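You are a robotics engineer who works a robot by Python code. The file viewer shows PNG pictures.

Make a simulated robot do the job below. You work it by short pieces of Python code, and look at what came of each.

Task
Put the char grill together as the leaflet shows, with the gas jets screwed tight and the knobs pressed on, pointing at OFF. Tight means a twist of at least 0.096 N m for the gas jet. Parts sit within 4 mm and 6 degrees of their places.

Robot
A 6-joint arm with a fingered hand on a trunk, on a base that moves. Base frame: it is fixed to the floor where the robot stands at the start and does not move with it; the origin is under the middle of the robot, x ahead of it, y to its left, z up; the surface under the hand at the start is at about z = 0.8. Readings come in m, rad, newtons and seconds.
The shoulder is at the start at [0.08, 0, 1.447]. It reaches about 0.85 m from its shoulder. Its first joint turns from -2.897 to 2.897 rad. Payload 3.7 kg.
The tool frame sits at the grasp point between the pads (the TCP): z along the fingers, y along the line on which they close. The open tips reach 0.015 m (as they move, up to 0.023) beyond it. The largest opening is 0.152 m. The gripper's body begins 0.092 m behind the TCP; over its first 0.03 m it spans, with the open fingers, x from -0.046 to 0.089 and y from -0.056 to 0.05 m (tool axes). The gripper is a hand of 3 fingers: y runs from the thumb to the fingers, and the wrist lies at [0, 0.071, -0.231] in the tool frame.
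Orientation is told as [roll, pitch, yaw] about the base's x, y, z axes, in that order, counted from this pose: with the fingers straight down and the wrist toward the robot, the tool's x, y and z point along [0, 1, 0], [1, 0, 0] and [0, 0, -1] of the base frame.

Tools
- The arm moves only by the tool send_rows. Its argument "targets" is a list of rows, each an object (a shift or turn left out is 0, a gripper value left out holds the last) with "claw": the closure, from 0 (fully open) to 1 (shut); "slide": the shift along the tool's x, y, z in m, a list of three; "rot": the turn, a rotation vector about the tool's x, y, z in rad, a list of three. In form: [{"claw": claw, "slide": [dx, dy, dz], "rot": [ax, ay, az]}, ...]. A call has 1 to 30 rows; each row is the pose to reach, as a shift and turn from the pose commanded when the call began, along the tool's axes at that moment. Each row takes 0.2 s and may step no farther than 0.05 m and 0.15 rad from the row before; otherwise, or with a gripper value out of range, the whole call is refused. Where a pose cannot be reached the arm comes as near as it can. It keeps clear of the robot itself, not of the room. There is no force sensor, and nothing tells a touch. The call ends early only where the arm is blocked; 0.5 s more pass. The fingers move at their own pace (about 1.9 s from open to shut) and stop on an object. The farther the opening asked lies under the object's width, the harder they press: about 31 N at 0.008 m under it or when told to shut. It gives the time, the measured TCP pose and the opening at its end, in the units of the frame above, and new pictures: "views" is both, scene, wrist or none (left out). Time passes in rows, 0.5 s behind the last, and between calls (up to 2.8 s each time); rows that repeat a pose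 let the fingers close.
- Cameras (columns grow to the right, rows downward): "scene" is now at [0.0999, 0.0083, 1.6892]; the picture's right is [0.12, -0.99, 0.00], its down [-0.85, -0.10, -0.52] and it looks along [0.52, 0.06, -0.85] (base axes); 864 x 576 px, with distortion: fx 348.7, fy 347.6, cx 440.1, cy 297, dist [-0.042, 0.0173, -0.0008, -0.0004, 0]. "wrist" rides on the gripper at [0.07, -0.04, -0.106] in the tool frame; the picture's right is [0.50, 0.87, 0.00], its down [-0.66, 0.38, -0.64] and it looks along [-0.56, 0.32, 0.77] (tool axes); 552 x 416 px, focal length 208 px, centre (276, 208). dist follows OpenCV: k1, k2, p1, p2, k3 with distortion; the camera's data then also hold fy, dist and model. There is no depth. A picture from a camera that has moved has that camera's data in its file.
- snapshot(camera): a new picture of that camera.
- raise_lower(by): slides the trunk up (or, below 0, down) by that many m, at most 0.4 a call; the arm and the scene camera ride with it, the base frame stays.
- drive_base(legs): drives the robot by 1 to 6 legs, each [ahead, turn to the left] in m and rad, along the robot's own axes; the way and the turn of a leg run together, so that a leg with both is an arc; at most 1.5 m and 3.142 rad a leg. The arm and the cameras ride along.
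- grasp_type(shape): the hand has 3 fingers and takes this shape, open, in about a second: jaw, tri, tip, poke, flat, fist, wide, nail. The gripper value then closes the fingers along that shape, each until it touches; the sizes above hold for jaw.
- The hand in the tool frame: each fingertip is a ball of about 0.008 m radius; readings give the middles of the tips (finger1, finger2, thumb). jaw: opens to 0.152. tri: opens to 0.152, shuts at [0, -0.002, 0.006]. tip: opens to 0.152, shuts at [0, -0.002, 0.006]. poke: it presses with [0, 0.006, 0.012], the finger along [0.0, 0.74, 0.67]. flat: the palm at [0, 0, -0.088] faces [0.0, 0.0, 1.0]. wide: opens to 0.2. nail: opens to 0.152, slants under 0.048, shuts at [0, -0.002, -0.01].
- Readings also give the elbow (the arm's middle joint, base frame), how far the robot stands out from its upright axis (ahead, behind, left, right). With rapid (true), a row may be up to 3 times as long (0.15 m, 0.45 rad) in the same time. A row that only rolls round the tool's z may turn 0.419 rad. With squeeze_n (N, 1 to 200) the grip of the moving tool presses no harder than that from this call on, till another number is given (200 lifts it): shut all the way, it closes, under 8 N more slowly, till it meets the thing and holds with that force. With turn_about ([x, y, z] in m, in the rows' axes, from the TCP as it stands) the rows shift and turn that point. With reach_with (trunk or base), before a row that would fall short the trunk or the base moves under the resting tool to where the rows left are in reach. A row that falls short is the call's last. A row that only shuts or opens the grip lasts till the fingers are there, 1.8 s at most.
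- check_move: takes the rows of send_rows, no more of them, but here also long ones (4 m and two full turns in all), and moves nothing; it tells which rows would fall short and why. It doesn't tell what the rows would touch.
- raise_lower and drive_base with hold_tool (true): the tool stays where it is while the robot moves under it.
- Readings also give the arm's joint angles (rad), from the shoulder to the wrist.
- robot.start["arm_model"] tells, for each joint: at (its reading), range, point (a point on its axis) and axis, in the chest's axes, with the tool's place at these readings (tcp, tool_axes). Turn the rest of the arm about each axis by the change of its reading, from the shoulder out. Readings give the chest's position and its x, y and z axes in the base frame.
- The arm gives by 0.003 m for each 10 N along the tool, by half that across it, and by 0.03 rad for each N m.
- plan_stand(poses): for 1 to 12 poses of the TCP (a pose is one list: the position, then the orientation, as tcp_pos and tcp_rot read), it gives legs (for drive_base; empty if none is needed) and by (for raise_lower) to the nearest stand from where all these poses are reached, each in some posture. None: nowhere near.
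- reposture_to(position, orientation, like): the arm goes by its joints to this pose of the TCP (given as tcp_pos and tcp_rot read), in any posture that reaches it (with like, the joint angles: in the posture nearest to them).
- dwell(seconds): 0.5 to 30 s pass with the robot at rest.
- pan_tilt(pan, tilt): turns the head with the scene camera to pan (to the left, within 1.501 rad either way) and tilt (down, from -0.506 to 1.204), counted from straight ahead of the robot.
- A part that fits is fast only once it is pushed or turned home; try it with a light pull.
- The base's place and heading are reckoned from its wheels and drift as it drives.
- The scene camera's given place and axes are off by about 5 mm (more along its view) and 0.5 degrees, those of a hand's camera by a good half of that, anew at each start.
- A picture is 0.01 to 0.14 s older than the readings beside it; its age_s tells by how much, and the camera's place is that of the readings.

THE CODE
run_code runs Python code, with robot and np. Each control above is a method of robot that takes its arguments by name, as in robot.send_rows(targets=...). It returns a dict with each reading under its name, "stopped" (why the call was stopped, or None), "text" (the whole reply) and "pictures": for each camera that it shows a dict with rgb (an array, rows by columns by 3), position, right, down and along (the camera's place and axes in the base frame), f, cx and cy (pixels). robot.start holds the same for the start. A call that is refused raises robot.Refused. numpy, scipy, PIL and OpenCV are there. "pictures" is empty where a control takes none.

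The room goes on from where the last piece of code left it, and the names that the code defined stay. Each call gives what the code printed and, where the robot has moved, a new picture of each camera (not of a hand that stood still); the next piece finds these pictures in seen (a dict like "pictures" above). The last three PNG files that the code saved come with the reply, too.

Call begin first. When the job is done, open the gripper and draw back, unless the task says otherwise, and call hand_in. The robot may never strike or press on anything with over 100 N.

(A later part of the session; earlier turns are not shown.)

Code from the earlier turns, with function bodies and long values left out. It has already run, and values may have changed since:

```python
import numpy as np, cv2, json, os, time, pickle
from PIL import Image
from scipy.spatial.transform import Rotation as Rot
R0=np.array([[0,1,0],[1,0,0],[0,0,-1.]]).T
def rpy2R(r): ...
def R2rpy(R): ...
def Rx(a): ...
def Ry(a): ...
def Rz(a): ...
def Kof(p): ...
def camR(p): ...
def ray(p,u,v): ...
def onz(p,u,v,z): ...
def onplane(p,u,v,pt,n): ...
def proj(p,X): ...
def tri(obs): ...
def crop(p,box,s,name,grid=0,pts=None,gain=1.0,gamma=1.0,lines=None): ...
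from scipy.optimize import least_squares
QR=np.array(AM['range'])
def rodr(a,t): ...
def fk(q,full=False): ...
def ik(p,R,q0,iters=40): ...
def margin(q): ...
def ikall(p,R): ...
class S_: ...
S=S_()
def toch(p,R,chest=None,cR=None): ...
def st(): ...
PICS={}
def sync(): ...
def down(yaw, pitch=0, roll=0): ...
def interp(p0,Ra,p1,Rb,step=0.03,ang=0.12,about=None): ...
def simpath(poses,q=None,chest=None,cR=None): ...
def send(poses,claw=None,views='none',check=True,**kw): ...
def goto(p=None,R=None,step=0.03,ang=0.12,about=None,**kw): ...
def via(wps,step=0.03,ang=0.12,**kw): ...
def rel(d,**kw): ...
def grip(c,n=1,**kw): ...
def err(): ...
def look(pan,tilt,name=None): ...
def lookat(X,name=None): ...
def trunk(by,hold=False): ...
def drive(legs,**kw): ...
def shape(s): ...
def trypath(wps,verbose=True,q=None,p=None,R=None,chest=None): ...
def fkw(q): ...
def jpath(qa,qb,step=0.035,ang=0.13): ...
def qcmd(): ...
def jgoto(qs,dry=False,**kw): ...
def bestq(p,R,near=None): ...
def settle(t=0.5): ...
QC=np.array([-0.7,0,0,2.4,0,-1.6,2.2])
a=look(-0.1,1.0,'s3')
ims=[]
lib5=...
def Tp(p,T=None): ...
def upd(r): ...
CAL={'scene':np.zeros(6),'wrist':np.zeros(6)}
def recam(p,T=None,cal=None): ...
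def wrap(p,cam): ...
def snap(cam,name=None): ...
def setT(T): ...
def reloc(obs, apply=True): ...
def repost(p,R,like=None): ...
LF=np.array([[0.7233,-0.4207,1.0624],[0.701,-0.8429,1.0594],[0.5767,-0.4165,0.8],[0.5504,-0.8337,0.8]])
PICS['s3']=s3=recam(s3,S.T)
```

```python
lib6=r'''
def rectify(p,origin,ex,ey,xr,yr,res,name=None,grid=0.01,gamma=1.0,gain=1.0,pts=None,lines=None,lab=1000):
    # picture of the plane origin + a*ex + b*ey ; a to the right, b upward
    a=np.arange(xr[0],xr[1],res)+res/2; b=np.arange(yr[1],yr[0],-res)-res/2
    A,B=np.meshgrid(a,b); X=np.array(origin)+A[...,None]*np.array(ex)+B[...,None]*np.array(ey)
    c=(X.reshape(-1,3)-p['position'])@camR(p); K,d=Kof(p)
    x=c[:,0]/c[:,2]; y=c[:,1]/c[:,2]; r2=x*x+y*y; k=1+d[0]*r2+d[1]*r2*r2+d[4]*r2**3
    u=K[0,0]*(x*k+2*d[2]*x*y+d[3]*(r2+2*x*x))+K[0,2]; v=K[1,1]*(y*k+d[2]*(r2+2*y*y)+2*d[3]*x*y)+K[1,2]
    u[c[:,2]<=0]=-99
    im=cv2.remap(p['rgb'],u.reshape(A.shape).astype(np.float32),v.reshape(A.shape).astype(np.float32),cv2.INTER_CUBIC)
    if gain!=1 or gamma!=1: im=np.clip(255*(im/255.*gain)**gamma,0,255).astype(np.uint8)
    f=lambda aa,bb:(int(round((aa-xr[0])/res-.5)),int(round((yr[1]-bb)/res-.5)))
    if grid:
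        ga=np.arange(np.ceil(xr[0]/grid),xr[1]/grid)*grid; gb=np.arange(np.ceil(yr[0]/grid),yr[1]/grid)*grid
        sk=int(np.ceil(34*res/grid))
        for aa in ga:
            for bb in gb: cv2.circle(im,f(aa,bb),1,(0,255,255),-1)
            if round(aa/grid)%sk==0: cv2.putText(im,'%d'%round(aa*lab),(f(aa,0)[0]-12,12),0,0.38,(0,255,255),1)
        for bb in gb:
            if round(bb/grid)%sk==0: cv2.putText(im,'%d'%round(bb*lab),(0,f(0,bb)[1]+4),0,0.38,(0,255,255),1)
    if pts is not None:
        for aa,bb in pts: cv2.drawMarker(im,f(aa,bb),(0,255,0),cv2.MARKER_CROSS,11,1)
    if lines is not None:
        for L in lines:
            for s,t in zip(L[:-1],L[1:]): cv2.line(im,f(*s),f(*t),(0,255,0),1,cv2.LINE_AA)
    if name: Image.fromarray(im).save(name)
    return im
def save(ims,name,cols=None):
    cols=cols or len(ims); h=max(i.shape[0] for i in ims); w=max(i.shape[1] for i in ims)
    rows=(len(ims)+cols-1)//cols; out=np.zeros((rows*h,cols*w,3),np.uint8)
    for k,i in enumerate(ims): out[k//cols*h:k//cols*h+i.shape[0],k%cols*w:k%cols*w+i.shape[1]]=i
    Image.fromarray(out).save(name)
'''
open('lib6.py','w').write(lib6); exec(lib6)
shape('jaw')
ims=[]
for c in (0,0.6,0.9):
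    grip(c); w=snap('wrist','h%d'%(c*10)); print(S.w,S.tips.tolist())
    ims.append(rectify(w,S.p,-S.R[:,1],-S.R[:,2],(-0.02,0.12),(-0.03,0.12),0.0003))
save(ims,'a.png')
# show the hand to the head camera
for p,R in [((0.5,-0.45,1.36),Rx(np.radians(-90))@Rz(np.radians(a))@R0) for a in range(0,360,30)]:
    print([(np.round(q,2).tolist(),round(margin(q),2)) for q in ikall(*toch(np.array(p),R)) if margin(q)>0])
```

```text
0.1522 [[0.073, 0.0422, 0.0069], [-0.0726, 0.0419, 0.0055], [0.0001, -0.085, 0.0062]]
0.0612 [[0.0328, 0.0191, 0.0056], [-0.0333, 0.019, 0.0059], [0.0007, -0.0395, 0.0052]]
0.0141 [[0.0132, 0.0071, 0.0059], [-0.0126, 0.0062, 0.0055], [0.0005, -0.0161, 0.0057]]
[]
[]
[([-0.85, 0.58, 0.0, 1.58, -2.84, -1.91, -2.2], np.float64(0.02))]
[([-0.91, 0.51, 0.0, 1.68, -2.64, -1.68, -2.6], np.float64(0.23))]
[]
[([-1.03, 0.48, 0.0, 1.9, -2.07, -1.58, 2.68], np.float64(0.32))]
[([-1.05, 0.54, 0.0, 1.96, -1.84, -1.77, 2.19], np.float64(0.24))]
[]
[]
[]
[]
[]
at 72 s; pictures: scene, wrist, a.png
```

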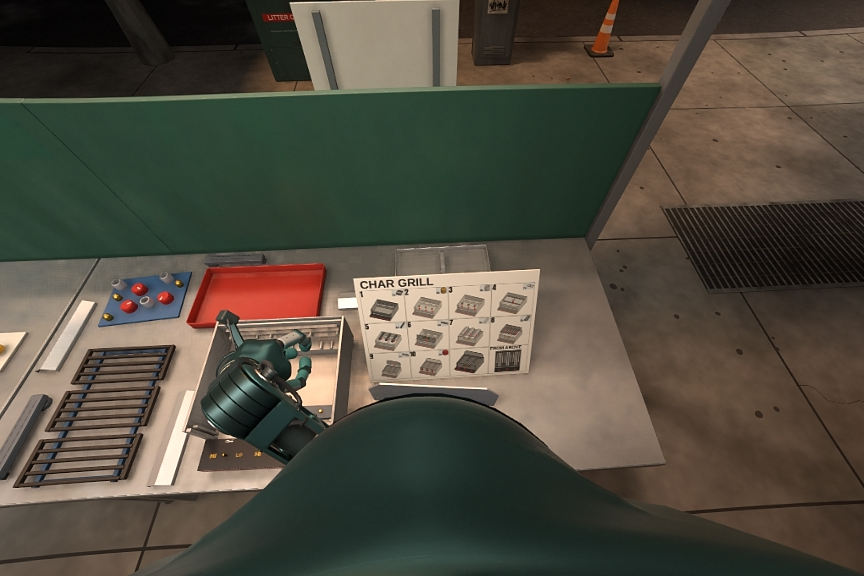

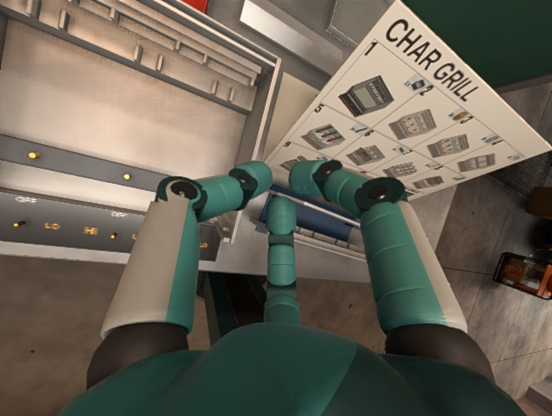

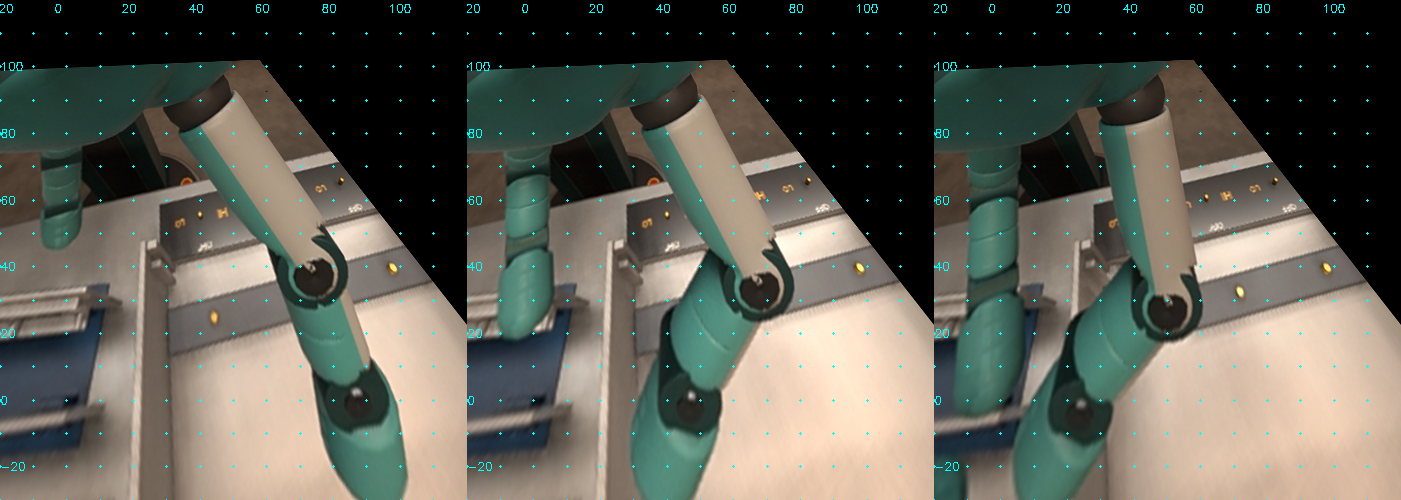

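```python
lib7=r'''
FAZ=np.radians([30,150,270])
def seg(a,b,n): return np.linspace(np.array(a,float),np.array(b,float),n)
def handsph(w):
    rt=w/2+0.0085
    xs=[0.0085,0.016,0.039,0.06,0.085]
    K=[np.interp(rt,xs,[0.043,0.0487,0.0644,0.071,0.0696]),np.interp(rt,xs,[0.036,0.037,0.042,0.045,0.046])]
    D=[np.interp(rt,xs,[0.019,0.026,0.046,0.063,0.081]),np.interp(rt,xs,[0.0105,0.011,0.0136,0.014,0.013])]
    out=[]
    for az in FAZ:
        f=lambda rh:np.array([rh[0]*np.cos(az),rh[0]*np.sin(az),-rh[1]])
        for P in seg(f([rt,-0.006]),f(D),4): out.append([*P,0.0085])
        for P in seg(f(D),f(K),6)[1:]: out.append([*P,0.009])
        for P in seg(f(K),f([0.038,0.092]),8): out.append([*P,0.0105])
    for az in np.radians(np.arange(0,360,30)):
        for z in (-0.104,-0.128): out.append([0.039*np.cos(az),0.039*np.sin(az),z,0.013])
    out.append([0,0,-0.112,0.022])
    out+= [[0.072,-0.041,-0.11,0.019],[0.06,-0.035,-0.13,0.013],[0,0.01,-0.16,0.045],[0,0.035,-0.19,0.045]]
    return np.array(out)
def robsph(p,R,w,q=None):
    H=handsph(w); P=np.c_[p+H[:,:3]@R.T,H[:,3]]
    if q is not None:
        pts=fk(q,True)[2]@S.cR.T+S.chest
        A=np.r_[np.c_[seg(pts[5],pts[3],7),np.full(7,0.055)],np.c_[seg(pts[3],pts[1],5),np.full(5,0.07)]]
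        P=np.r_[P,A]
    return P
def box(c,half,R=np.eye(3)): return (np.array(c,float),np.array(half,float),R)
def boxseg(a,b,th,z0,z1):
    a=np.array(a[:2],float);b=np.array(b[:2],float);d=b-a
    return box([*(a+b)/2,(z0+z1)/2],[np.linalg.norm(d)/2,th/2,(z1-z0)/2],Rz(np.arctan2(d[1],d[0])))
def bdist(P,B):
    c,h,R=B; d=np.abs((P[:,:3]-c)@R)-h
    return np.linalg.norm(np.maximum(d,0),axis=1)+np.minimum(d.max(1),0)-P[:,3]
def clear(P,skip=(),W=None):
    W=WORLD if W is None else W
    d={k:bdist(P,B).min() for k,B in W.items() if not any(k.startswith(s) for s in skip)}
    k=min(d,key=d.get); return d[k],k
def pathclear(poses,w=None,skip=(),q=None,extra=None):
    w=S.w if w is None else w; q=S.q.copy() if q is None else q; best=(9,''); mm=9
    for p,R in poses:
        q,e=ik(*toch(p,R),q); mm=min(mm,margin(q) if e<1e-3 else -9)
        P=robsph(p,R,w,q)
        if extra is not None: P=np.r_[P,np.c_[p+extra[:,:3]@R.T,extra[:,3]]]
        c=clear(P,skip)
        if c[0]<best[0]: best=c
    return round(float(best[0]),4),best[1],round(float(mm),2)
def wposes(wps,step=0.03,ang=0.12,p=None,R=None):
    p=S.pc if p is None else p; R=S.Rc if R is None else R; poses=[]
    for p1,R1 in wps:
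        p1=p if p1 is None else np.array(p1,float); R1=R if R1 is None else R1
        poses+=interp(p,R,p1,R1,step,ang); p,R=p1,R1
    return poses
def safe(wps,minc=0.015,skip=(),step=0.03,ang=0.12,extra=None,w=None,**kw):
    poses=wposes(wps,step,ang); c=pathclear(poses,skip=skip,extra=extra,w=w)
    if c[0]<minc or c[2]<0.0: raise RuntimeError(f'not safe {c}')
    return send(poses,**kw)
def safej(qs,minc=0.02,skip=(),extra=None,**kw):
    qs=np.atleast_2d(qs); q=qcmd(); poses=[]
    for qb in qs: poses+=jpath(q,qb); q=qb
    c=pathclear(poses,skip=skip,extra=extra)
    if c[0]<minc or c[2]<0.0: raise RuntimeError(f'not safe {c}')
    return send(poses,**kw)
'''
open('lib7.py','w').write(lib7); exec(lib7)
ex=(LF[1]-LF[0]+LF[3]-LF[2]); ex/=np.linalg.norm(ex); ey=(LF[0]-LF[2]+LF[1]-LF[3]); ey-=ex*(ey@ex); ey/=np.linalg.norm(ey); ez=np.cross(ex,ey)
LC=LF.mean(0); LR=np.array([ex,ey,ez]).T; print(LC,LR)
TH=-0.0625
WORLD={'table':box([0.72,0.2,0.775],[0.362,1.4,0.025],Rz(TH)),
 'wall':box([1.11,0.2,0.9],[0.025,1.5,0.42],Rz(TH)),
 'leaf':box(LC,[0.213,0.152,0.004],LR),
 'leafback':boxseg([0.70,-0.42],[0.675,-0.84],0.24,0.8,0.83),
 'grill':boxseg([0.44,-0.19],[0.72,-0.21],0.325,0.8,0.935),
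 'gpanel':boxseg([0.385,-0.187],[0.45,-0.19],0.325,0.8,0.86),
 'splash':boxseg([0.531,-0.42],[0.477,-0.73],0.012,0.8,0.932),
 'front':boxseg([0.461,-0.40],[0.408,-0.72],0.025,0.8,0.915)}
print(clear(robsph(S.p,S.R,S.w,S.q)))
CAMT=np.array([0.07,-0.04,-0.106]); CALONG=np.array([-0.56,0.32,0.77]); CUP=-np.array([-0.66,0.38,-0.64])
def viewpose(X,dirn,roll,dist,up=30):
    # tool z = dirn; the point X is seen 'up' degrees above the picture's middle at this distance
    z=np.array(dirn,float);z/=np.linalg.norm(z); x=np.cross([0,0,1],z) if abs(z[2])<0.999 else np.array([0,1.,0]); x/=np.linalg.norm(x)
    R=np.array([x,np.cross(z,x),z]).T@Rz(np.radians(roll))
    v=np.cos(np.radians(up))*CALONG+np.sin(np.radians(up))*CUP; v/=np.linalg.norm(v)
    return np.array(X)-R@(CAMT+dist*v),R
cells={(i,j):LC+ex*(-0.15+0.1*j)+ey*(0.07-0.087*i) for i in range(3) for j in range(4)}
for pitch in (30,45,60):
  for roll in range(0,360,30):
    res=[]
    for k in [(0,0),(0,3),(1,1),(2,0),(2,3)]:
        p,R=viewpose(cells[k],[np.sin(np.radians(pitch)),0,-np.cos(np.radians(pitch))],roll,0.17)
        q=bestq(p,R)
        res.append(None if q is None else (round(float(margin(q)),2),round(float(clear(robsph(p,R,0.014,q))[0]),3),round(float(q[6]),1)))
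    print(pitch,roll,res)
```

```text
[ 0.6379 -0.6284  0.9304] [[-0.0578  0.4943 -0.8674]
 [-0.9983 -0.0317  0.0485]
 [-0.0036  0.8687  0.4953]]
(np.float64(0.1479346178644549), 'grill')
30 0 [None, None, None, None, (0.12, 0.016, -0.8)]
30 30 [None, None, None, (0.13, -0.014, 0.5), (0.02, 0.026, -0.4)]
30 60 [None, None, None, (0.39, -0.014, 0.8), None]
30 90 [(0.34, 0.049, 1.6), None, (0.27, 0.017, 1.1), (0.68, -0.014, 1.1), (0.06, 0.012, 0.4)]
30 120 [(0.34, 0.056, 2.0), (0.17, 0.056, 1.4), (0.51, 0.006, 1.4), (0.71, -0.019, 1.6), (0.25, -0.0, 0.8)]
30 150 [(0.21, 0.052, 2.8), (0.55, 0.052, 1.8), (0.48, 0.012, 2.0), (0.24, -0.016, 0.3), (0.57, -0.006, 1.2)]
30 180 [(0.38, 0.042, -2.6), (0.48, 0.042, 2.4), (0.1, 0.036, -2.9), (0.8, -0.014, -1.8), (0.87, -0.015, 1.7)]
30 210 [(0.51, 0.031, -2.1), None, (0.5, 0.031, -2.0), (0.84, -0.014, -1.4), (0.45, 0.004, -0.6)]
30 240 [(0.38, 0.02, -1.7), (0.47, 0.02, -2.4), (0.54, 0.02, -1.7), (0.53, -0.014, -1.2), (0.67, 0.007, -2.3)]
30 270 [(0.08, 0.008, -1.4), (0.48, 0.008, -1.9), (0.34, 0.008, -1.4), (0.28, -0.001, -0.9), (0.74, 0.008, -1.8)]
30 300 [None, (0.17, 0.002, -1.5), (0.06, 0.002, -1.1), (0.09, 0.002, -0.6), (0.6, 0.002, -1.4)]
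30 330 [None, None, None, None, (0.32, 0.005, -1.1)]
45 0 [None, None, (0.06, 0.029, -0.2), (0.35, -0.013, 0.2), (0.35, 0.017, -0.9)]
45 30 [None, None, (0.09, 0.026, 0.1), (0.51, -0.015, 0.4), (0.21, 0.016, -0.6)]
45 60 [(0.26, 0.041, 0.9), None, (0.23, 0.016, 0.4), (0.73, -0.016, 0.5), (0.15, 0.025, -0.3)]
45 90 [(0.4, 0.047, 1.2), (0.01, 0.047, 0.7), (0.46, -0.011, 0.7), (0.71, -0.022, 0.6), (0.16, 0.011, 0.0)]
45 120 [(0.43, 0.051, 1.6), (0.27, 0.051, 1.1), (0.68, -0.012, 0.9), (0.68, -0.021, 0.5), (0.24, -0.007, 0.4)]
45 150 [(0.14, 0.05, 2.9), (0.64, 0.05, 1.5), (0.67, -0.012, 1.1), (0.6, -0.022, -1.1), (0.45, -0.016, 0.8)]
45 180 [(0.52, 0.045, -2.1), (0.6, 0.045, 1.9), (0.67, 0.008, -1.2), (0.83, -0.013, -1.1), (0.84, -0.014, 1.2)]
45 210 [(0.56, 0.039, -1.7), (0.33, 0.039, -0.2), (0.62, 0.02, -1.4), (0.74, -0.014, -1.0), (0.83, -0.011, 1.6)]
45 240 [(0.55, 0.034, -1.4), (0.43, 0.034, -2.3), (0.56, 0.034, -1.2), (0.53, -0.014, -0.8), (0.14, -0.01, 0.3)]
45 270 [(0.24, 0.027, -1.1), (0.44, 0.027, -1.8), (0.51, 0.027, -1.1), (0.38, -0.014, -0.6), (0.73, -0.002, -1.7)]
45 300 [None, (0.38, 0.023, -1.5), (0.32, 0.023, -0.8), (0.29, -0.005, -0.3), (0.73, 0.021, -1.4)]
45 330 [None, (0.08, 0.024, -1.1), (0.13, 0.024, -0.6), (0.27, -0.012, -0.1), (0.58, 0.024, -1.2)]
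60 0 [(0.19, 0.04, 0.1), (0.16, 0.04, -0.8), (0.46, 0.021, -0.3), (0.66, -0.017, 0.2), (0.61, 0.006, -1.1)]
60 30 [(0.37, 0.04, 0.4), (0.06, 0.04, -0.4), (0.46, 0.001, -0.2), (0.73, -0.024, 0.2), (0.42, 0.006, -0.9)]
60 60 [(0.45, 0.04, 0.6), (0.05, 0.04, -0.1), (0.48, -0.01, 0.0), (0.72, -0.026, 0.0), (0.31, 0.02, -0.6)]
60 90 [(0.56, 0.039, 0.7), (0.13, 0.041, 0.3), (0.56, -0.014, 0.2), (0.73, -0.024, -0.1), (0.28, 0.004, -0.4)]
60 120 [(0.67, 0.02, 0.7), (0.3, 0.042, 0.7), (0.76, -0.014, 0.4), (0.25, -0.023, -0.5), (0.27, -0.008, -0.2)]
60 150 [(0.66, 0.029, 2.3), (0.6, 0.043, 1.0), (0.65, -0.014, 0.3), (0.35, -0.022, -0.9), (0.27, -0.022, 0.3)]
60 180 [(0.77, 0.044, -1.2), (0.86, 0.044, 1.4), (0.16, -0.014, 2.8), (0.66, -0.02, -0.7), (0.51, -0.025, 0.8)]
60 210 [(0.74, 0.045, -1.1), (0.68, 0.045, 1.9), (0.74, -0.004, -0.6), (0.49, -0.021, -0.5), (0.71, -0.018, 1.2)]
60 240 [(0.64, 0.044, -1.0), (0.53, 0.044, -2.3), (0.73, 0.011, -0.7), (0.41, -0.022, -0.3), (0.55, -0.01, 1.6)]
60 270 [(0.41, 0.043, -0.8), (0.45, 0.043, -1.7), (0.58, 0.032, -0.6), (0.4, -0.018, -0.1), (0.82, -0.013, -2.2)]
60 300 [(0.23, 0.042, -0.5), (0.45, 0.042, -1.4), (0.46, 0.032, -0.5), (0.46, -0.014, 0.0), (0.79, -0.004, -1.6)]
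60 330 [(0.14, 0.041, -0.2), (0.38, 0.041, -1.1), (0.42, 0.035, -0.4), (0.62, -0.015, 0.2), (0.84, 0.018, -1.3)]
at 72 s; pictures: none, as the robot has not moved
```

```python
lib8=r'''
def qclear(q,w,skip=(),extra=None):
    p,R=fkw(q); P=robsph(p,R,w,q)
    if extra is not None: P=np.r_[P,np.c_[p+extra[:,:3]@R.T,extra[:,3]]]
    d=clear(P,skip)[0]
    # keep the hand off the robot's own upper arm and column
    n=len(handsph(w)); pts=fk(q,True)[2]@S.cR.T+S.chest
    UA=seg(pts[3],pts[1],6); dd=np.linalg.norm(P[:n,None,:3]-UA[None],axis=2).min(1)-P[:n,3]-0.075
    return min(d,dd.min())
def segclear(qa,qb,w,skip,extra,minc):
    n=max(2,int(np.abs(qb-qa).max()/0.06)+1); m=9
    for t in np.linspace(0,1,n+1):
        m=min(m,qclear(qa+(qb-qa)*t,w,skip,extra))
        if m<minc: break
    return m
def plan(qb,minc=0.025,skip=(),extra=None,w=None,qa=None):
    qa=qcmd() if qa is None else qa; qb=np.array(qb,float); w=S.w if w is None else w
    minc=min(minc,qclear(qa,w,skip,extra)-0.003,qclear(qb,w,skip,extra)-0.003)
    if minc<0.004: raise RuntimeError('ends too near %f'%minc)
    if segclear(qa,qb,w,skip,extra,minc)>=minc: return [qb]
    rng=np.random.default_rng(0)
    for s in np.linspace(0.1,0.8,400):
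        qm=(qa+qb)/2+rng.normal(size=7)*s*np.array([.5,.5,0,.8,.8,.8,.8])
        if margin(qm)<0.1 or qclear(qm,w,skip,extra)<minc+0.01: continue
        if segclear(qa,qm,w,skip,extra,minc)>=minc and segclear(qm,qb,w,skip,extra,minc)>=minc: return [qm,qb]
    raise RuntimeError('no plan')
def pgo(p,R,near=None,minc=0.025,skip=(),extra=None,**kw):
    q=bestq(np.array(p,float),R,near)
    if q is None: raise RuntimeError('no ik')
    qs=plan(q,minc,skip,extra); qa=qcmd(); poses=[]
    for qb in qs: poses+=jpath(qa,qb); qa=qb
    poses[-1]=(np.array(p,float),R)
    return send(poses+[poses[-1]]*2,**kw)
'''
open('lib8.py','w').write(lib8); exec(lib8)
def bestview(X,pitches,rolls,dists,minc,w=0.014,up=30,azs=(0,)):
    for d in dists:
        c=[]
        for pitch in pitches:
          for az in azs:
            for roll in rolls:
                p,R=viewpose(X,Rz(np.radians(az))@[np.sin(np.radians(pitch)),0,-np.cos(np.radians(pitch))],roll,d,up)
                if clear(robsph(p,R,w))[0]<minc: continue
                q,e=ik(*toch(p,R),S.q)
                if e>1e-3 or margin(q)<0.15: continue
                if qclear(q,w)>=minc: c.append((np.abs(q-S.q).sum(),p,R,q,d,pitch,roll))
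        if c: return min(c,key=lambda a:a[0])[1:]
pgo(*viewpose(cells[(0,0)],[np.sin(np.radians(45)),0,-np.cos(np.radians(45))],120,0.18)); st()
outs={}
for k in [(0,0),(0,1),(0,2),(0,3),(1,3),(1,2),(1,1),(1,0)]:
    p,R,q,d,pitch,roll=bestview(cells[k],(45,55),range(0,360,20),(0.16,0.17,0.18,0.2,0.22),0.025)
    pgo(p,R,near=q); w=snap('wrist','L%d%d'%k); print(k,d,pitch,roll,err()[0])
    outs[k]=rectify(w,cells[k],ex,ey,(-0.06,0.06),(-0.052,0.052),0.00018,grid=0)
save([outs[(0,j)] for j in range(4)],'a.png',2)
save([outs[(1,j)] for j in range(4)],'b.png',2)
```

```text
t 73.9 p [ 0.5973 -0.4829  1.0093] rpy [ 0.712   0.361  -1.9612] w 0.0143 q [-0.084 -0.346  0.     2.178  0.77  -0.799  1.653] chest [ 0.15   -0.5537  1.4462] base [ 0.1492 -0.5544 -0.0112]
(0, 0) 0.16 45 120 [-0.2613  0.3147  1.2625]
(0, 1) 0.16 45 140 [-0.2541 -0.8059  1.6825]
(0, 2) 0.16 45 160 [-1.6364 -0.2816 -0.7843]
(0, 3) 0.16 45 180 [-0.4472  1.1658 -0.5633]
(1, 3) 0.16 45 200 [-1.4593  1.3782  0.2544]
time: 81.1
tcp_pos: [0.6143, -0.6421, 0.9418]
tcp_rot: [-0.325, 0.719, 2.669]
width: 0.0143
shape: jaw
fingertips: [[0.0131, 0.0082, 0.006], [-0.0126, 0.008, 0.0061], [0.0, -0.0164, 0.0067]]
joint angles: [0.443, -0.384, 0.0, 1.874, 1.37, -0.232, 1.991]
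elbow: [0.1734, -0.5066, 1.1168]
out of reach, approached as far as the arm can: row 3 (row 3: the arm would meet the robot's body; short by 0.026 m and 0.017 rad)
joints allow a turn about the tool's z of: [0.0, -5.585]
trunk travel left (down, up): [-0.807, 0.033]
robot x, y, heading: [0.1774, -0.5452, -0.006]
stands out: [0.464, 0.268, 0.304, 0.304]
chest position: [0.1789, -0.5462, 1.4476]
chest axes: [[1.0, -0.0091, -0.0002], [0.0091, 1.0, 0.0003], [0.0002, -0.0003, 1.0]]
head pan, tilt: [-0.099, 1.002]
Traceback (most recent call last):
  File "code21", line 53, in <module>
    pgo(p,R,near=q); w=snap('wrist','L%d%d'%k); print(k,d,pitch,roll,err()[0])
    ~~~^^^^^^^^^^^^
RuntimeError: move ended early
at 81 s; pictures: scene, wrist
```

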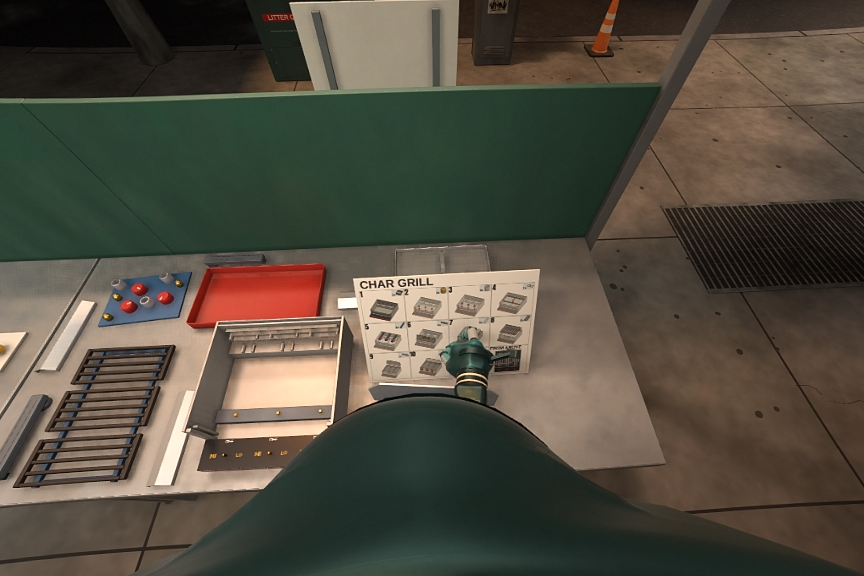

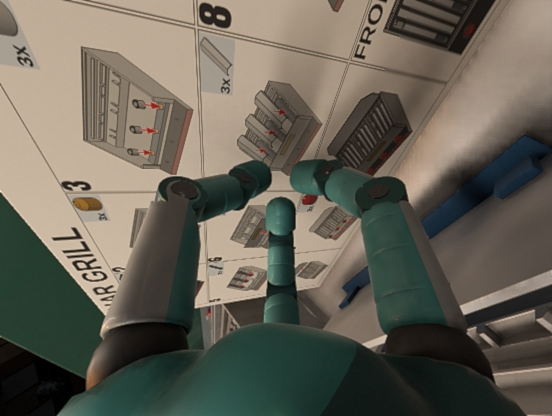

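```python
QR[1,0]=-0.36
print(clear(robsph(S.p,S.R,S.w,S.q)))
save([outs[(0,j)] for j in range(4)],'a.png',2)
safe([(S.pc+[-0.01,0,0.09],None)],minc=0.005)
drive([[-0.12,0]]); st()
s=look(-0.1,1.0,'s4')
crop(s,(300,200,600,420),4,'b.png',pts=proj(s,LF))
```

```text
(np.float64(0.027221922205729353), 'leaf')
Traceback (most recent call last):
  File "code22", line 5, in <module>
    safe([(S.pc+[-0.01,0,0.09],None)],minc=0.005)
    ~~~~^^^^^^^^^^^^^^^^^^^^^^^^^^^^^^^^^^^^^^^^^
RuntimeError: not safe (0.0403, 'splash', -0.06)
at 81 s; pictures: a.png
```

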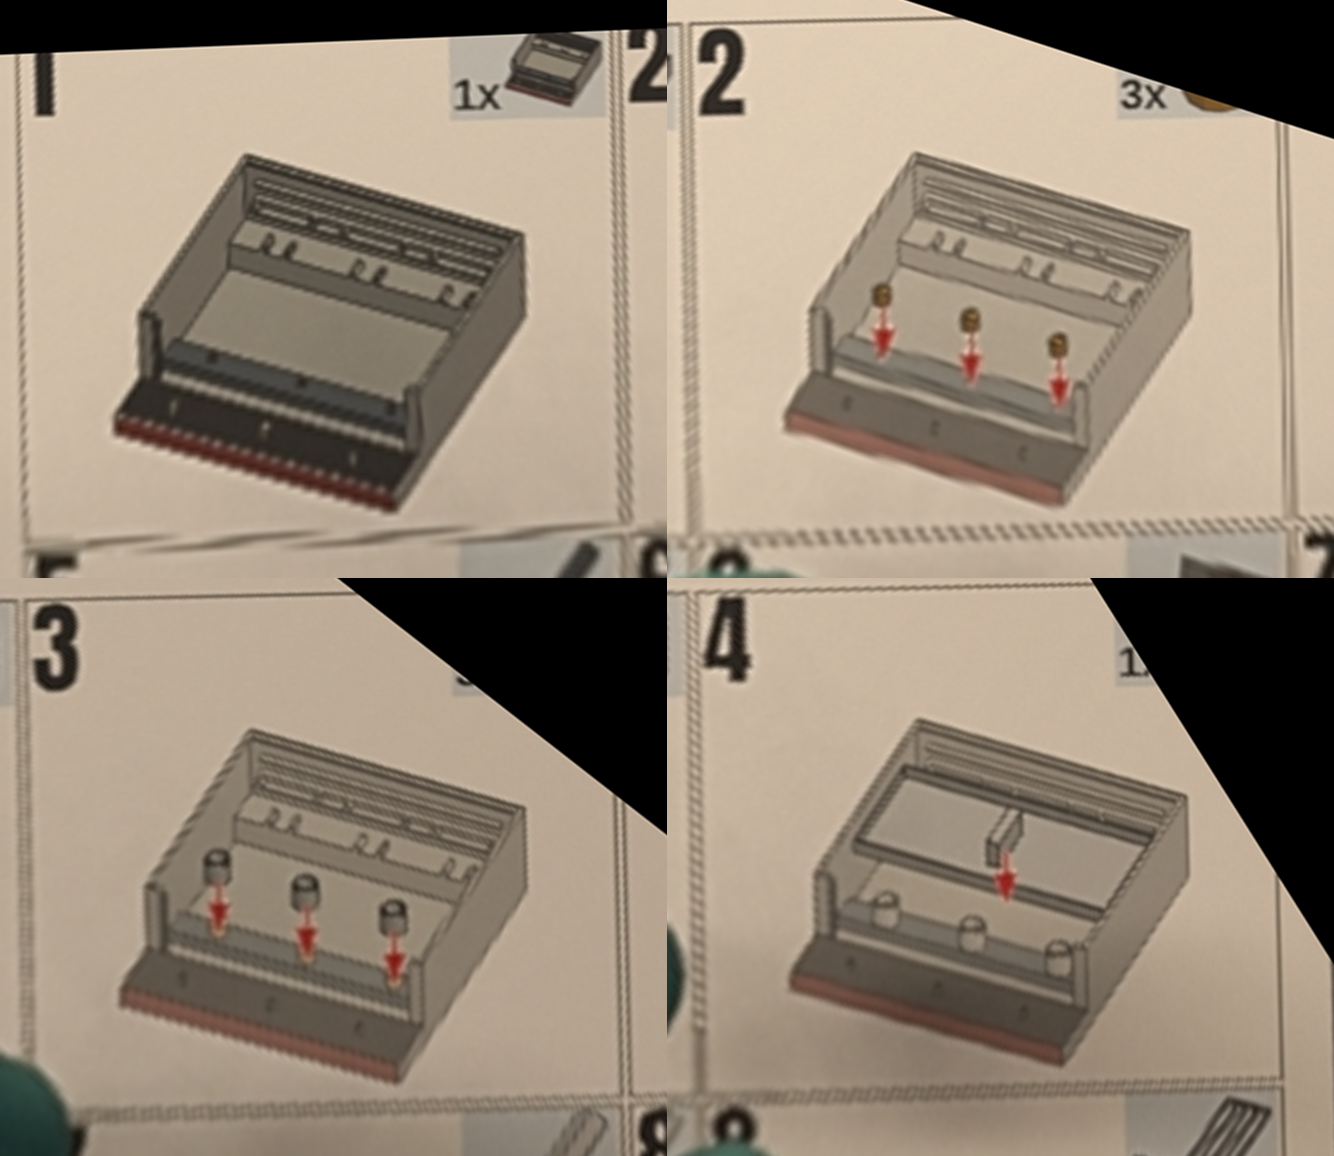

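```python
QR[1,0]=-0.40
q=qcmd(); q[1]=-0.33; q[3]=2.15; q[5]=-0.35
print(fkw(q)[0],qclear(q,S.w))
safej(q,minc=0.02); QR[1,0]=-0.36; st()
drive([[-0.12,0]]); st()
s=look(-0.1,1.0,'s4')
crop(s,(300,200,600,420),4,'b.png',pts=proj(s,LF),grid=10)
```

```text
[ 0.6318 -0.6493  1.0916] 0.06490411012943428
t 82.6 p [ 0.6317 -0.6471  1.0944] rpy [-0.283   1.035   2.8228] w 0.0143 q [ 0.449 -0.33   0.     2.161  1.388 -0.363  1.979] chest [ 0.1505 -0.555   1.4476] base [ 0.1492 -0.5544 -0.0112]
t 84.0 p [ 0.5178 -0.6462  1.091 ] rpy [-0.28    1.031   2.8268] w 0.0143 q [ 0.449 -0.33   0.     2.159  1.391 -0.363  1.976] chest [ 0.0387 -0.5513  1.4472] base [ 0.0279 -0.5504 -0.0082]
at 85 s; pictures: scene, wrist, b.png
```

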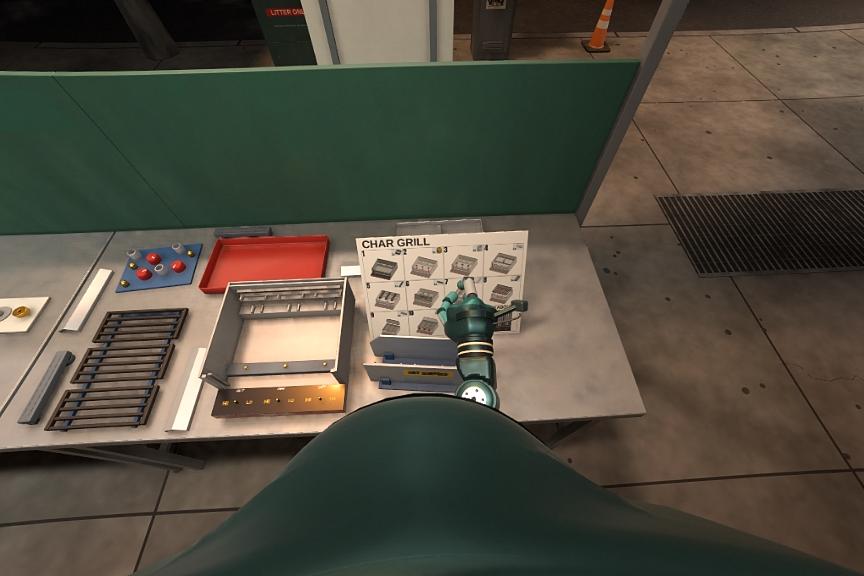

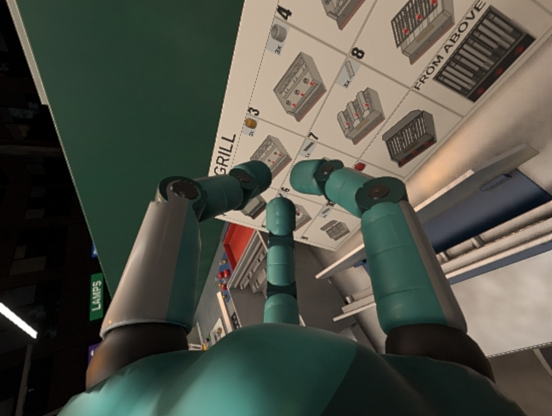

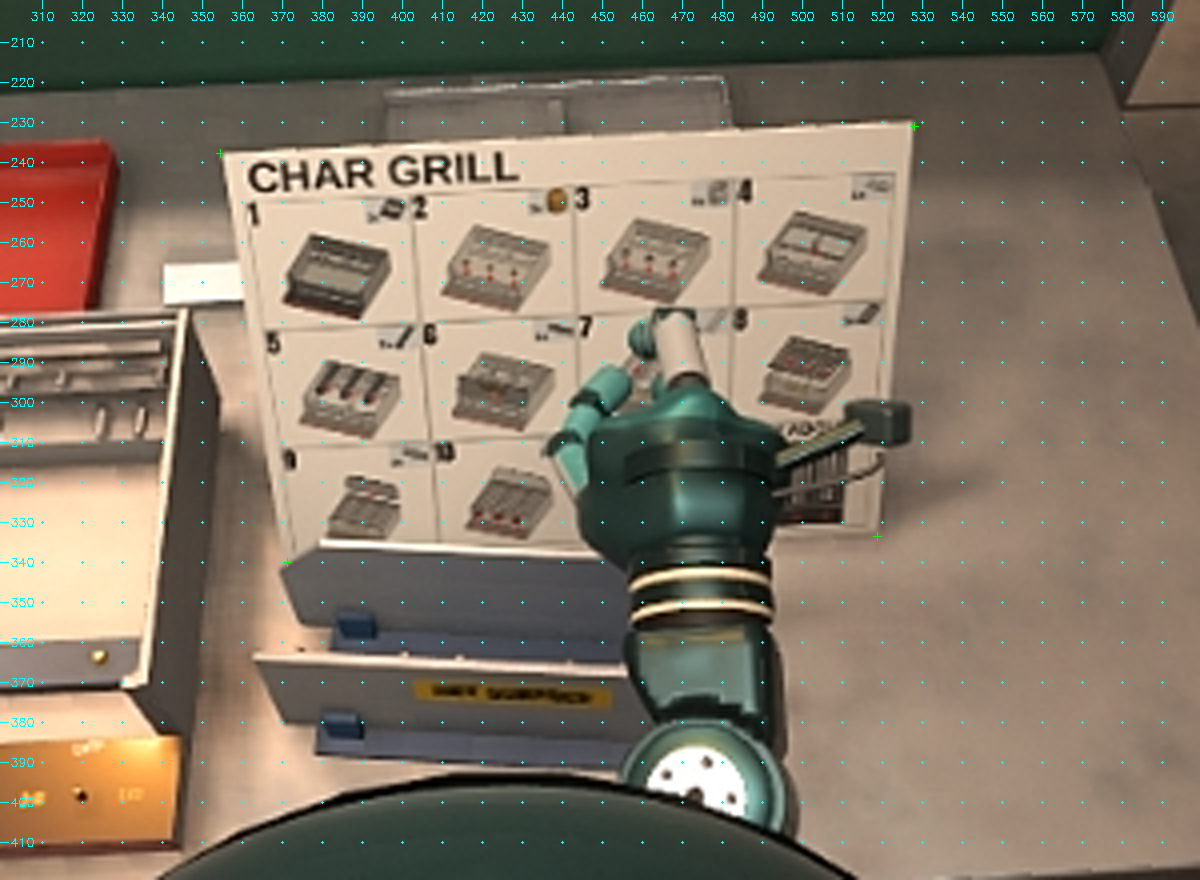

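```python
settle(); sync(); st()
for k in [(1,2),(1,1),(1,0),(2,0),(2,1),(2,2),(2,3)]:
    p,R,q,d,pitch,roll=bestview(cells[k],(25,35,45,55),range(0,360,20),(0.17,0.18,0.2,0.22,0.24,0.27),0.022,up=24)
    pgo(p,R,near=q); w=snap('wrist','L%d%d'%k); print(k,d,pitch,roll,err()[0])
    outs[k]=rectify(w,cells[k],ex,ey,(-0.06,0.06),(-0.052,0.052),0.00018,grid=0)
save([outs[(1,j)] for j in range(4)],'a.png',2)
save([outs[(2,j)] for j in range(4)],'b.png',2)
```

```text
t 85.5 p [ 0.5118 -0.6449  1.0938] rpy [-0.285   1.036   2.8228] w 0.0143 q [ 0.449 -0.33   0.     2.159  1.389 -0.363  1.977] chest [ 0.0318 -0.5527  1.4473] base [ 0.0277 -0.5504 -0.0102]
(1, 2) 0.17 45 180 [0.3602 1.3161 1.0774]
(1, 1) 0.17 25 120 [ 1.1384  1.0923 -1.3041]
(1, 0) 0.17 25 100 [-0.6085  0.1109 -0.5123]
(2, 0) 0.27 25 100 [ 1.7424 -2.8613  0.5297]
(2, 1) 0.22 25 300 [ 0.1478  0.6617 -1.8901]
(2, 2) 0.2 25 300 [-1.0708 -0.995  -3.0783]
(2, 3) 0.17 35 40 [ 0.8881 -0.3534 -2.0816]
at 103 s; pictures: scene, wrist, a.png, b.png
```

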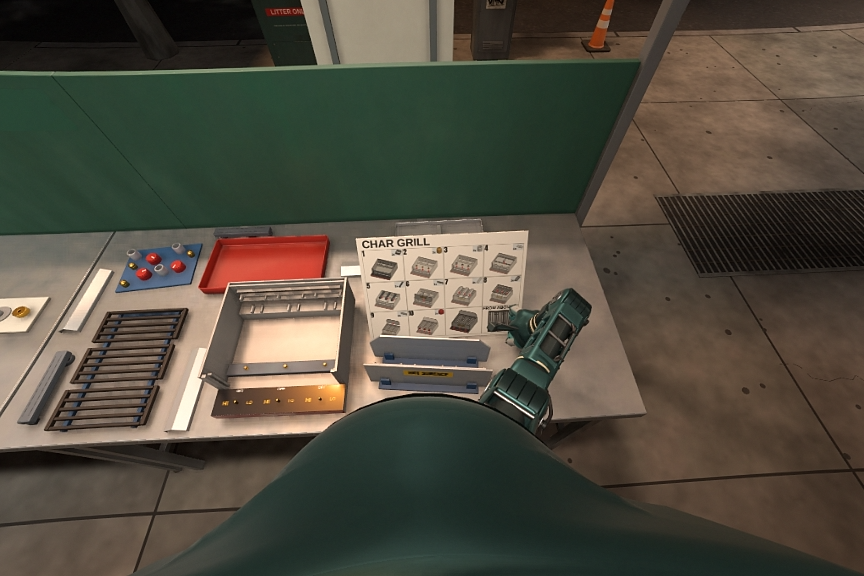

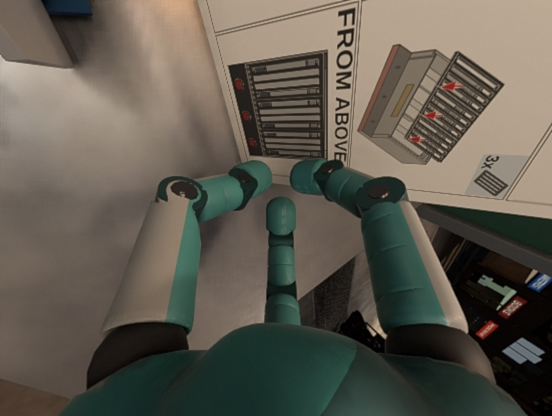

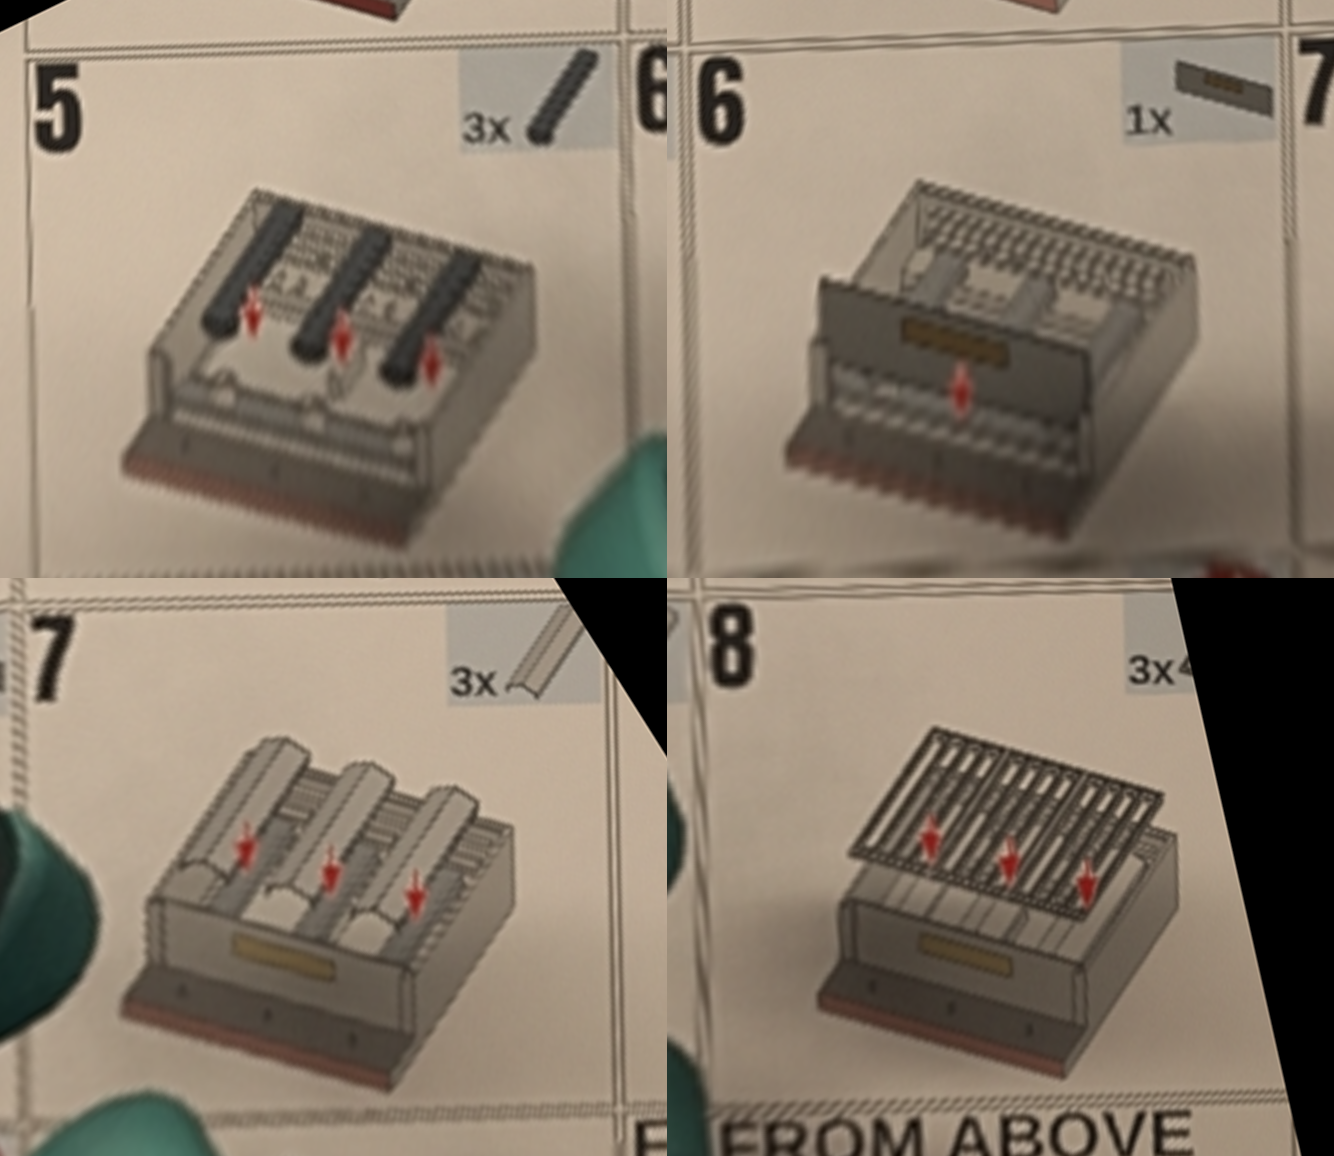

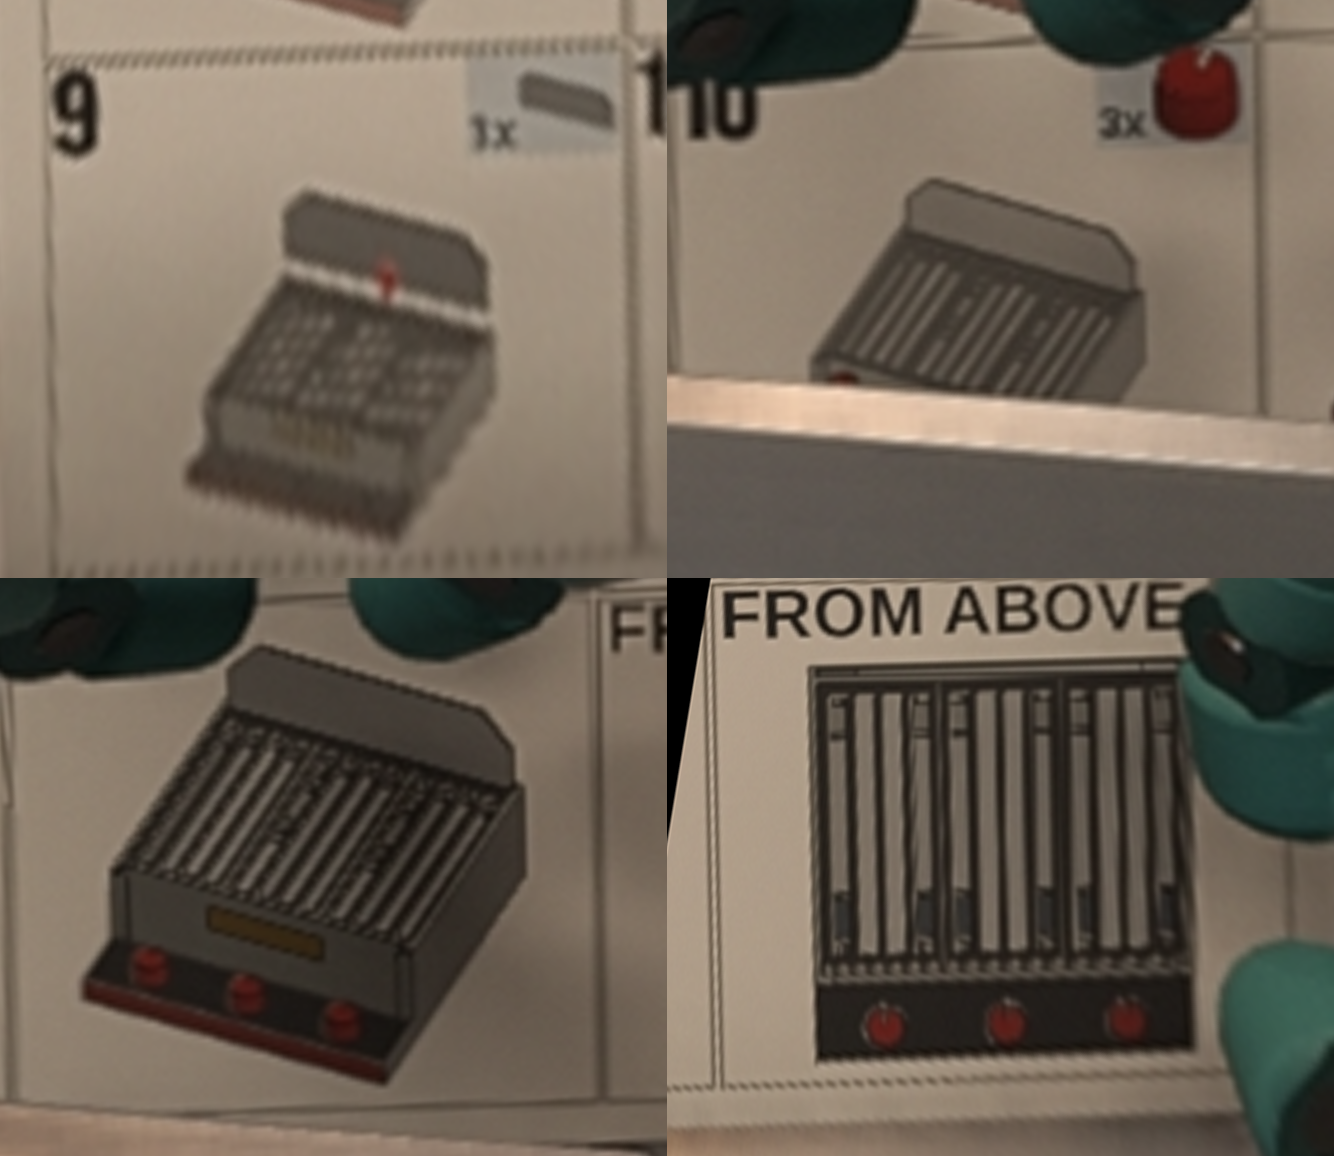

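```python
trunk(0.03)
QH=np.array([0.0,0.3,0,2.45,0,-1.5,2.2]); print(fkw(QH))
qs=plan(QH); safej(qs); st()
def driveclear(legs,extra=None,skip=()):
    P=robsph(S.p,S.R,S.w,S.q)
    if extra is not None: P=np.r_[P,np.c_[S.p+extra[:,:3]@S.R.T,extra[:,3]]]
    b=S.base.copy(); L=(P[:,:3]-[b[0],b[1],0])@Rz(b[2]); best=(9,'')
    body=np.array([[-0.125,0,z,0.095] for z in np.arange(0.4,1.4,0.1)]+[[0.2*np.cos(a),0.2*np.sin(a),0.14,0.11] for a in np.arange(0,6.28,0.4)])
    L=np.r_[np.c_[L,P[:,3]],body]
    for d,t in legs:
        n=int(max(abs(d)/0.02,abs(t)/0.05))+1
        for i in range(n):
            b[2]+=t/n/2; b[:2]+=d/n*np.array([np.cos(b[2]),np.sin(b[2])]); b[2]+=t/n/2
            c=clear(np.c_[L[:,:3]@Rz(b[2]).T+[b[0],b[1],0],L[:,3]],skip)
            if c[0]<best[0]: best=c
    return best,b
WORLD['legL']=boxseg([0.40,0.47],[1.1,0.43],0.10,0,0.76)
WORLD['legR']=boxseg([0.34,-1.06],[1.0,-1.1],0.10,0,0.76)
print(driveclear([[0.26,0]]))
```

```text
(array([ 0.5718, -0.636 ,  1.2644]), array([[ 0.2474, -0.7604,  0.6006],
       [-0.5919, -0.6094, -0.5277],
       [ 0.7671, -0.2249, -0.6008]]))
t 108.4 p [ 0.5711 -0.6358  1.2633] rpy [ 0.91    0.228  -2.4702] w 0.0143 q [-0.003  0.3    0.     2.445 -0.007 -1.494  2.203] chest [ 0.0318 -0.5524  1.474 ] base [ 0.0277 -0.5504 -0.0102]
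((np.float64(0.05221900932555276), 'table'), array([ 0.2877, -0.5531, -0.0102]))
at 108 s; pictures: scene, wrist
```

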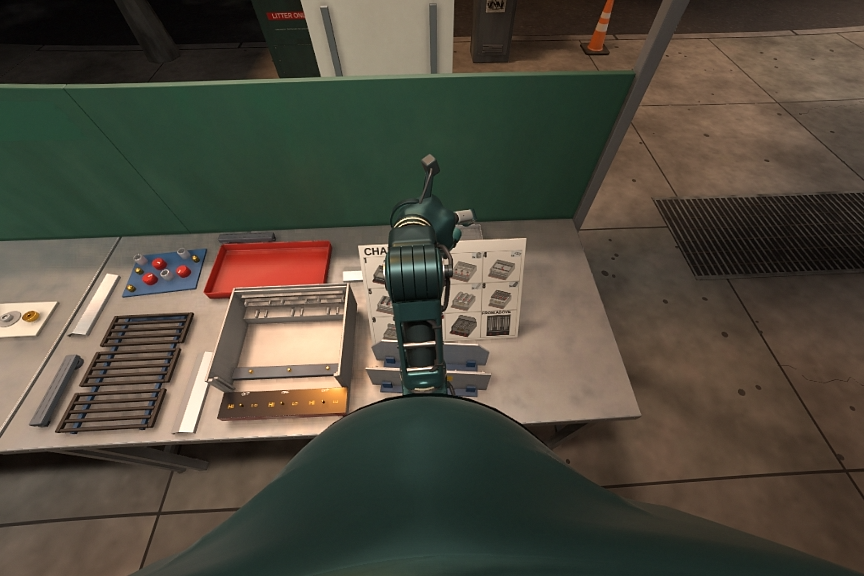

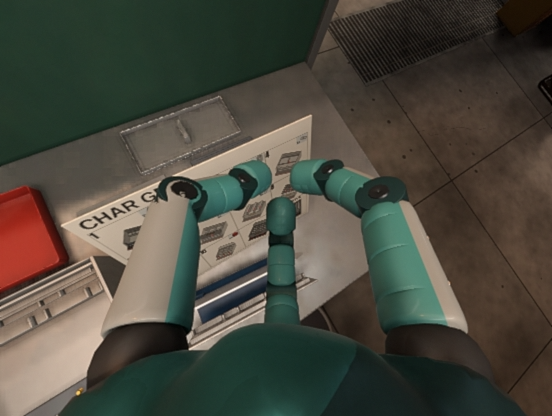

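```python
def drive(legs,**kw):
    r=upd(robot.drive_base(legs=[[float(a),float(b)] for a,b in legs],**kw))
    if r.get('stopped'): print(r['text'])
    settle(1.0); sync(); return r
drive([[0.24,0]]); st()
grip(0)
pgo((0.85,-0.55,1.15),down(-150,-15)); st()
w=snap('wrist','wb1'); crop(w,(0,0,552,416),2.5,'a.png',gamma=0.7,grid=20)
s=look(0,1.15,'s5'); crop(s,(200,160,620,400),3,'b.png',pts=proj(s,LF),grid=20)
```

```text
t 111.7 p [ 0.8128 -0.6399  1.2642] rpy [ 0.909   0.226  -2.4712] w 0.0143 q [-0.005  0.302  0.     2.443 -0.009 -1.494  2.201] chest [ 0.2708 -0.5565  1.4738] base [ 0.2716 -0.5571 -0.0152]
t 115.6 p [ 0.8479 -0.5487  1.1518] rpy [ 0.132   0.227  -2.6062] w 0.1515 q [ 0.059  0.457  0.     1.972  0.384 -1.559  2.672] chest [ 0.2707 -0.5556  1.4738] base [ 0.2716 -0.5571 -0.0152]
at 117 s; pictures: scene, wrist, a.png, b.png
```

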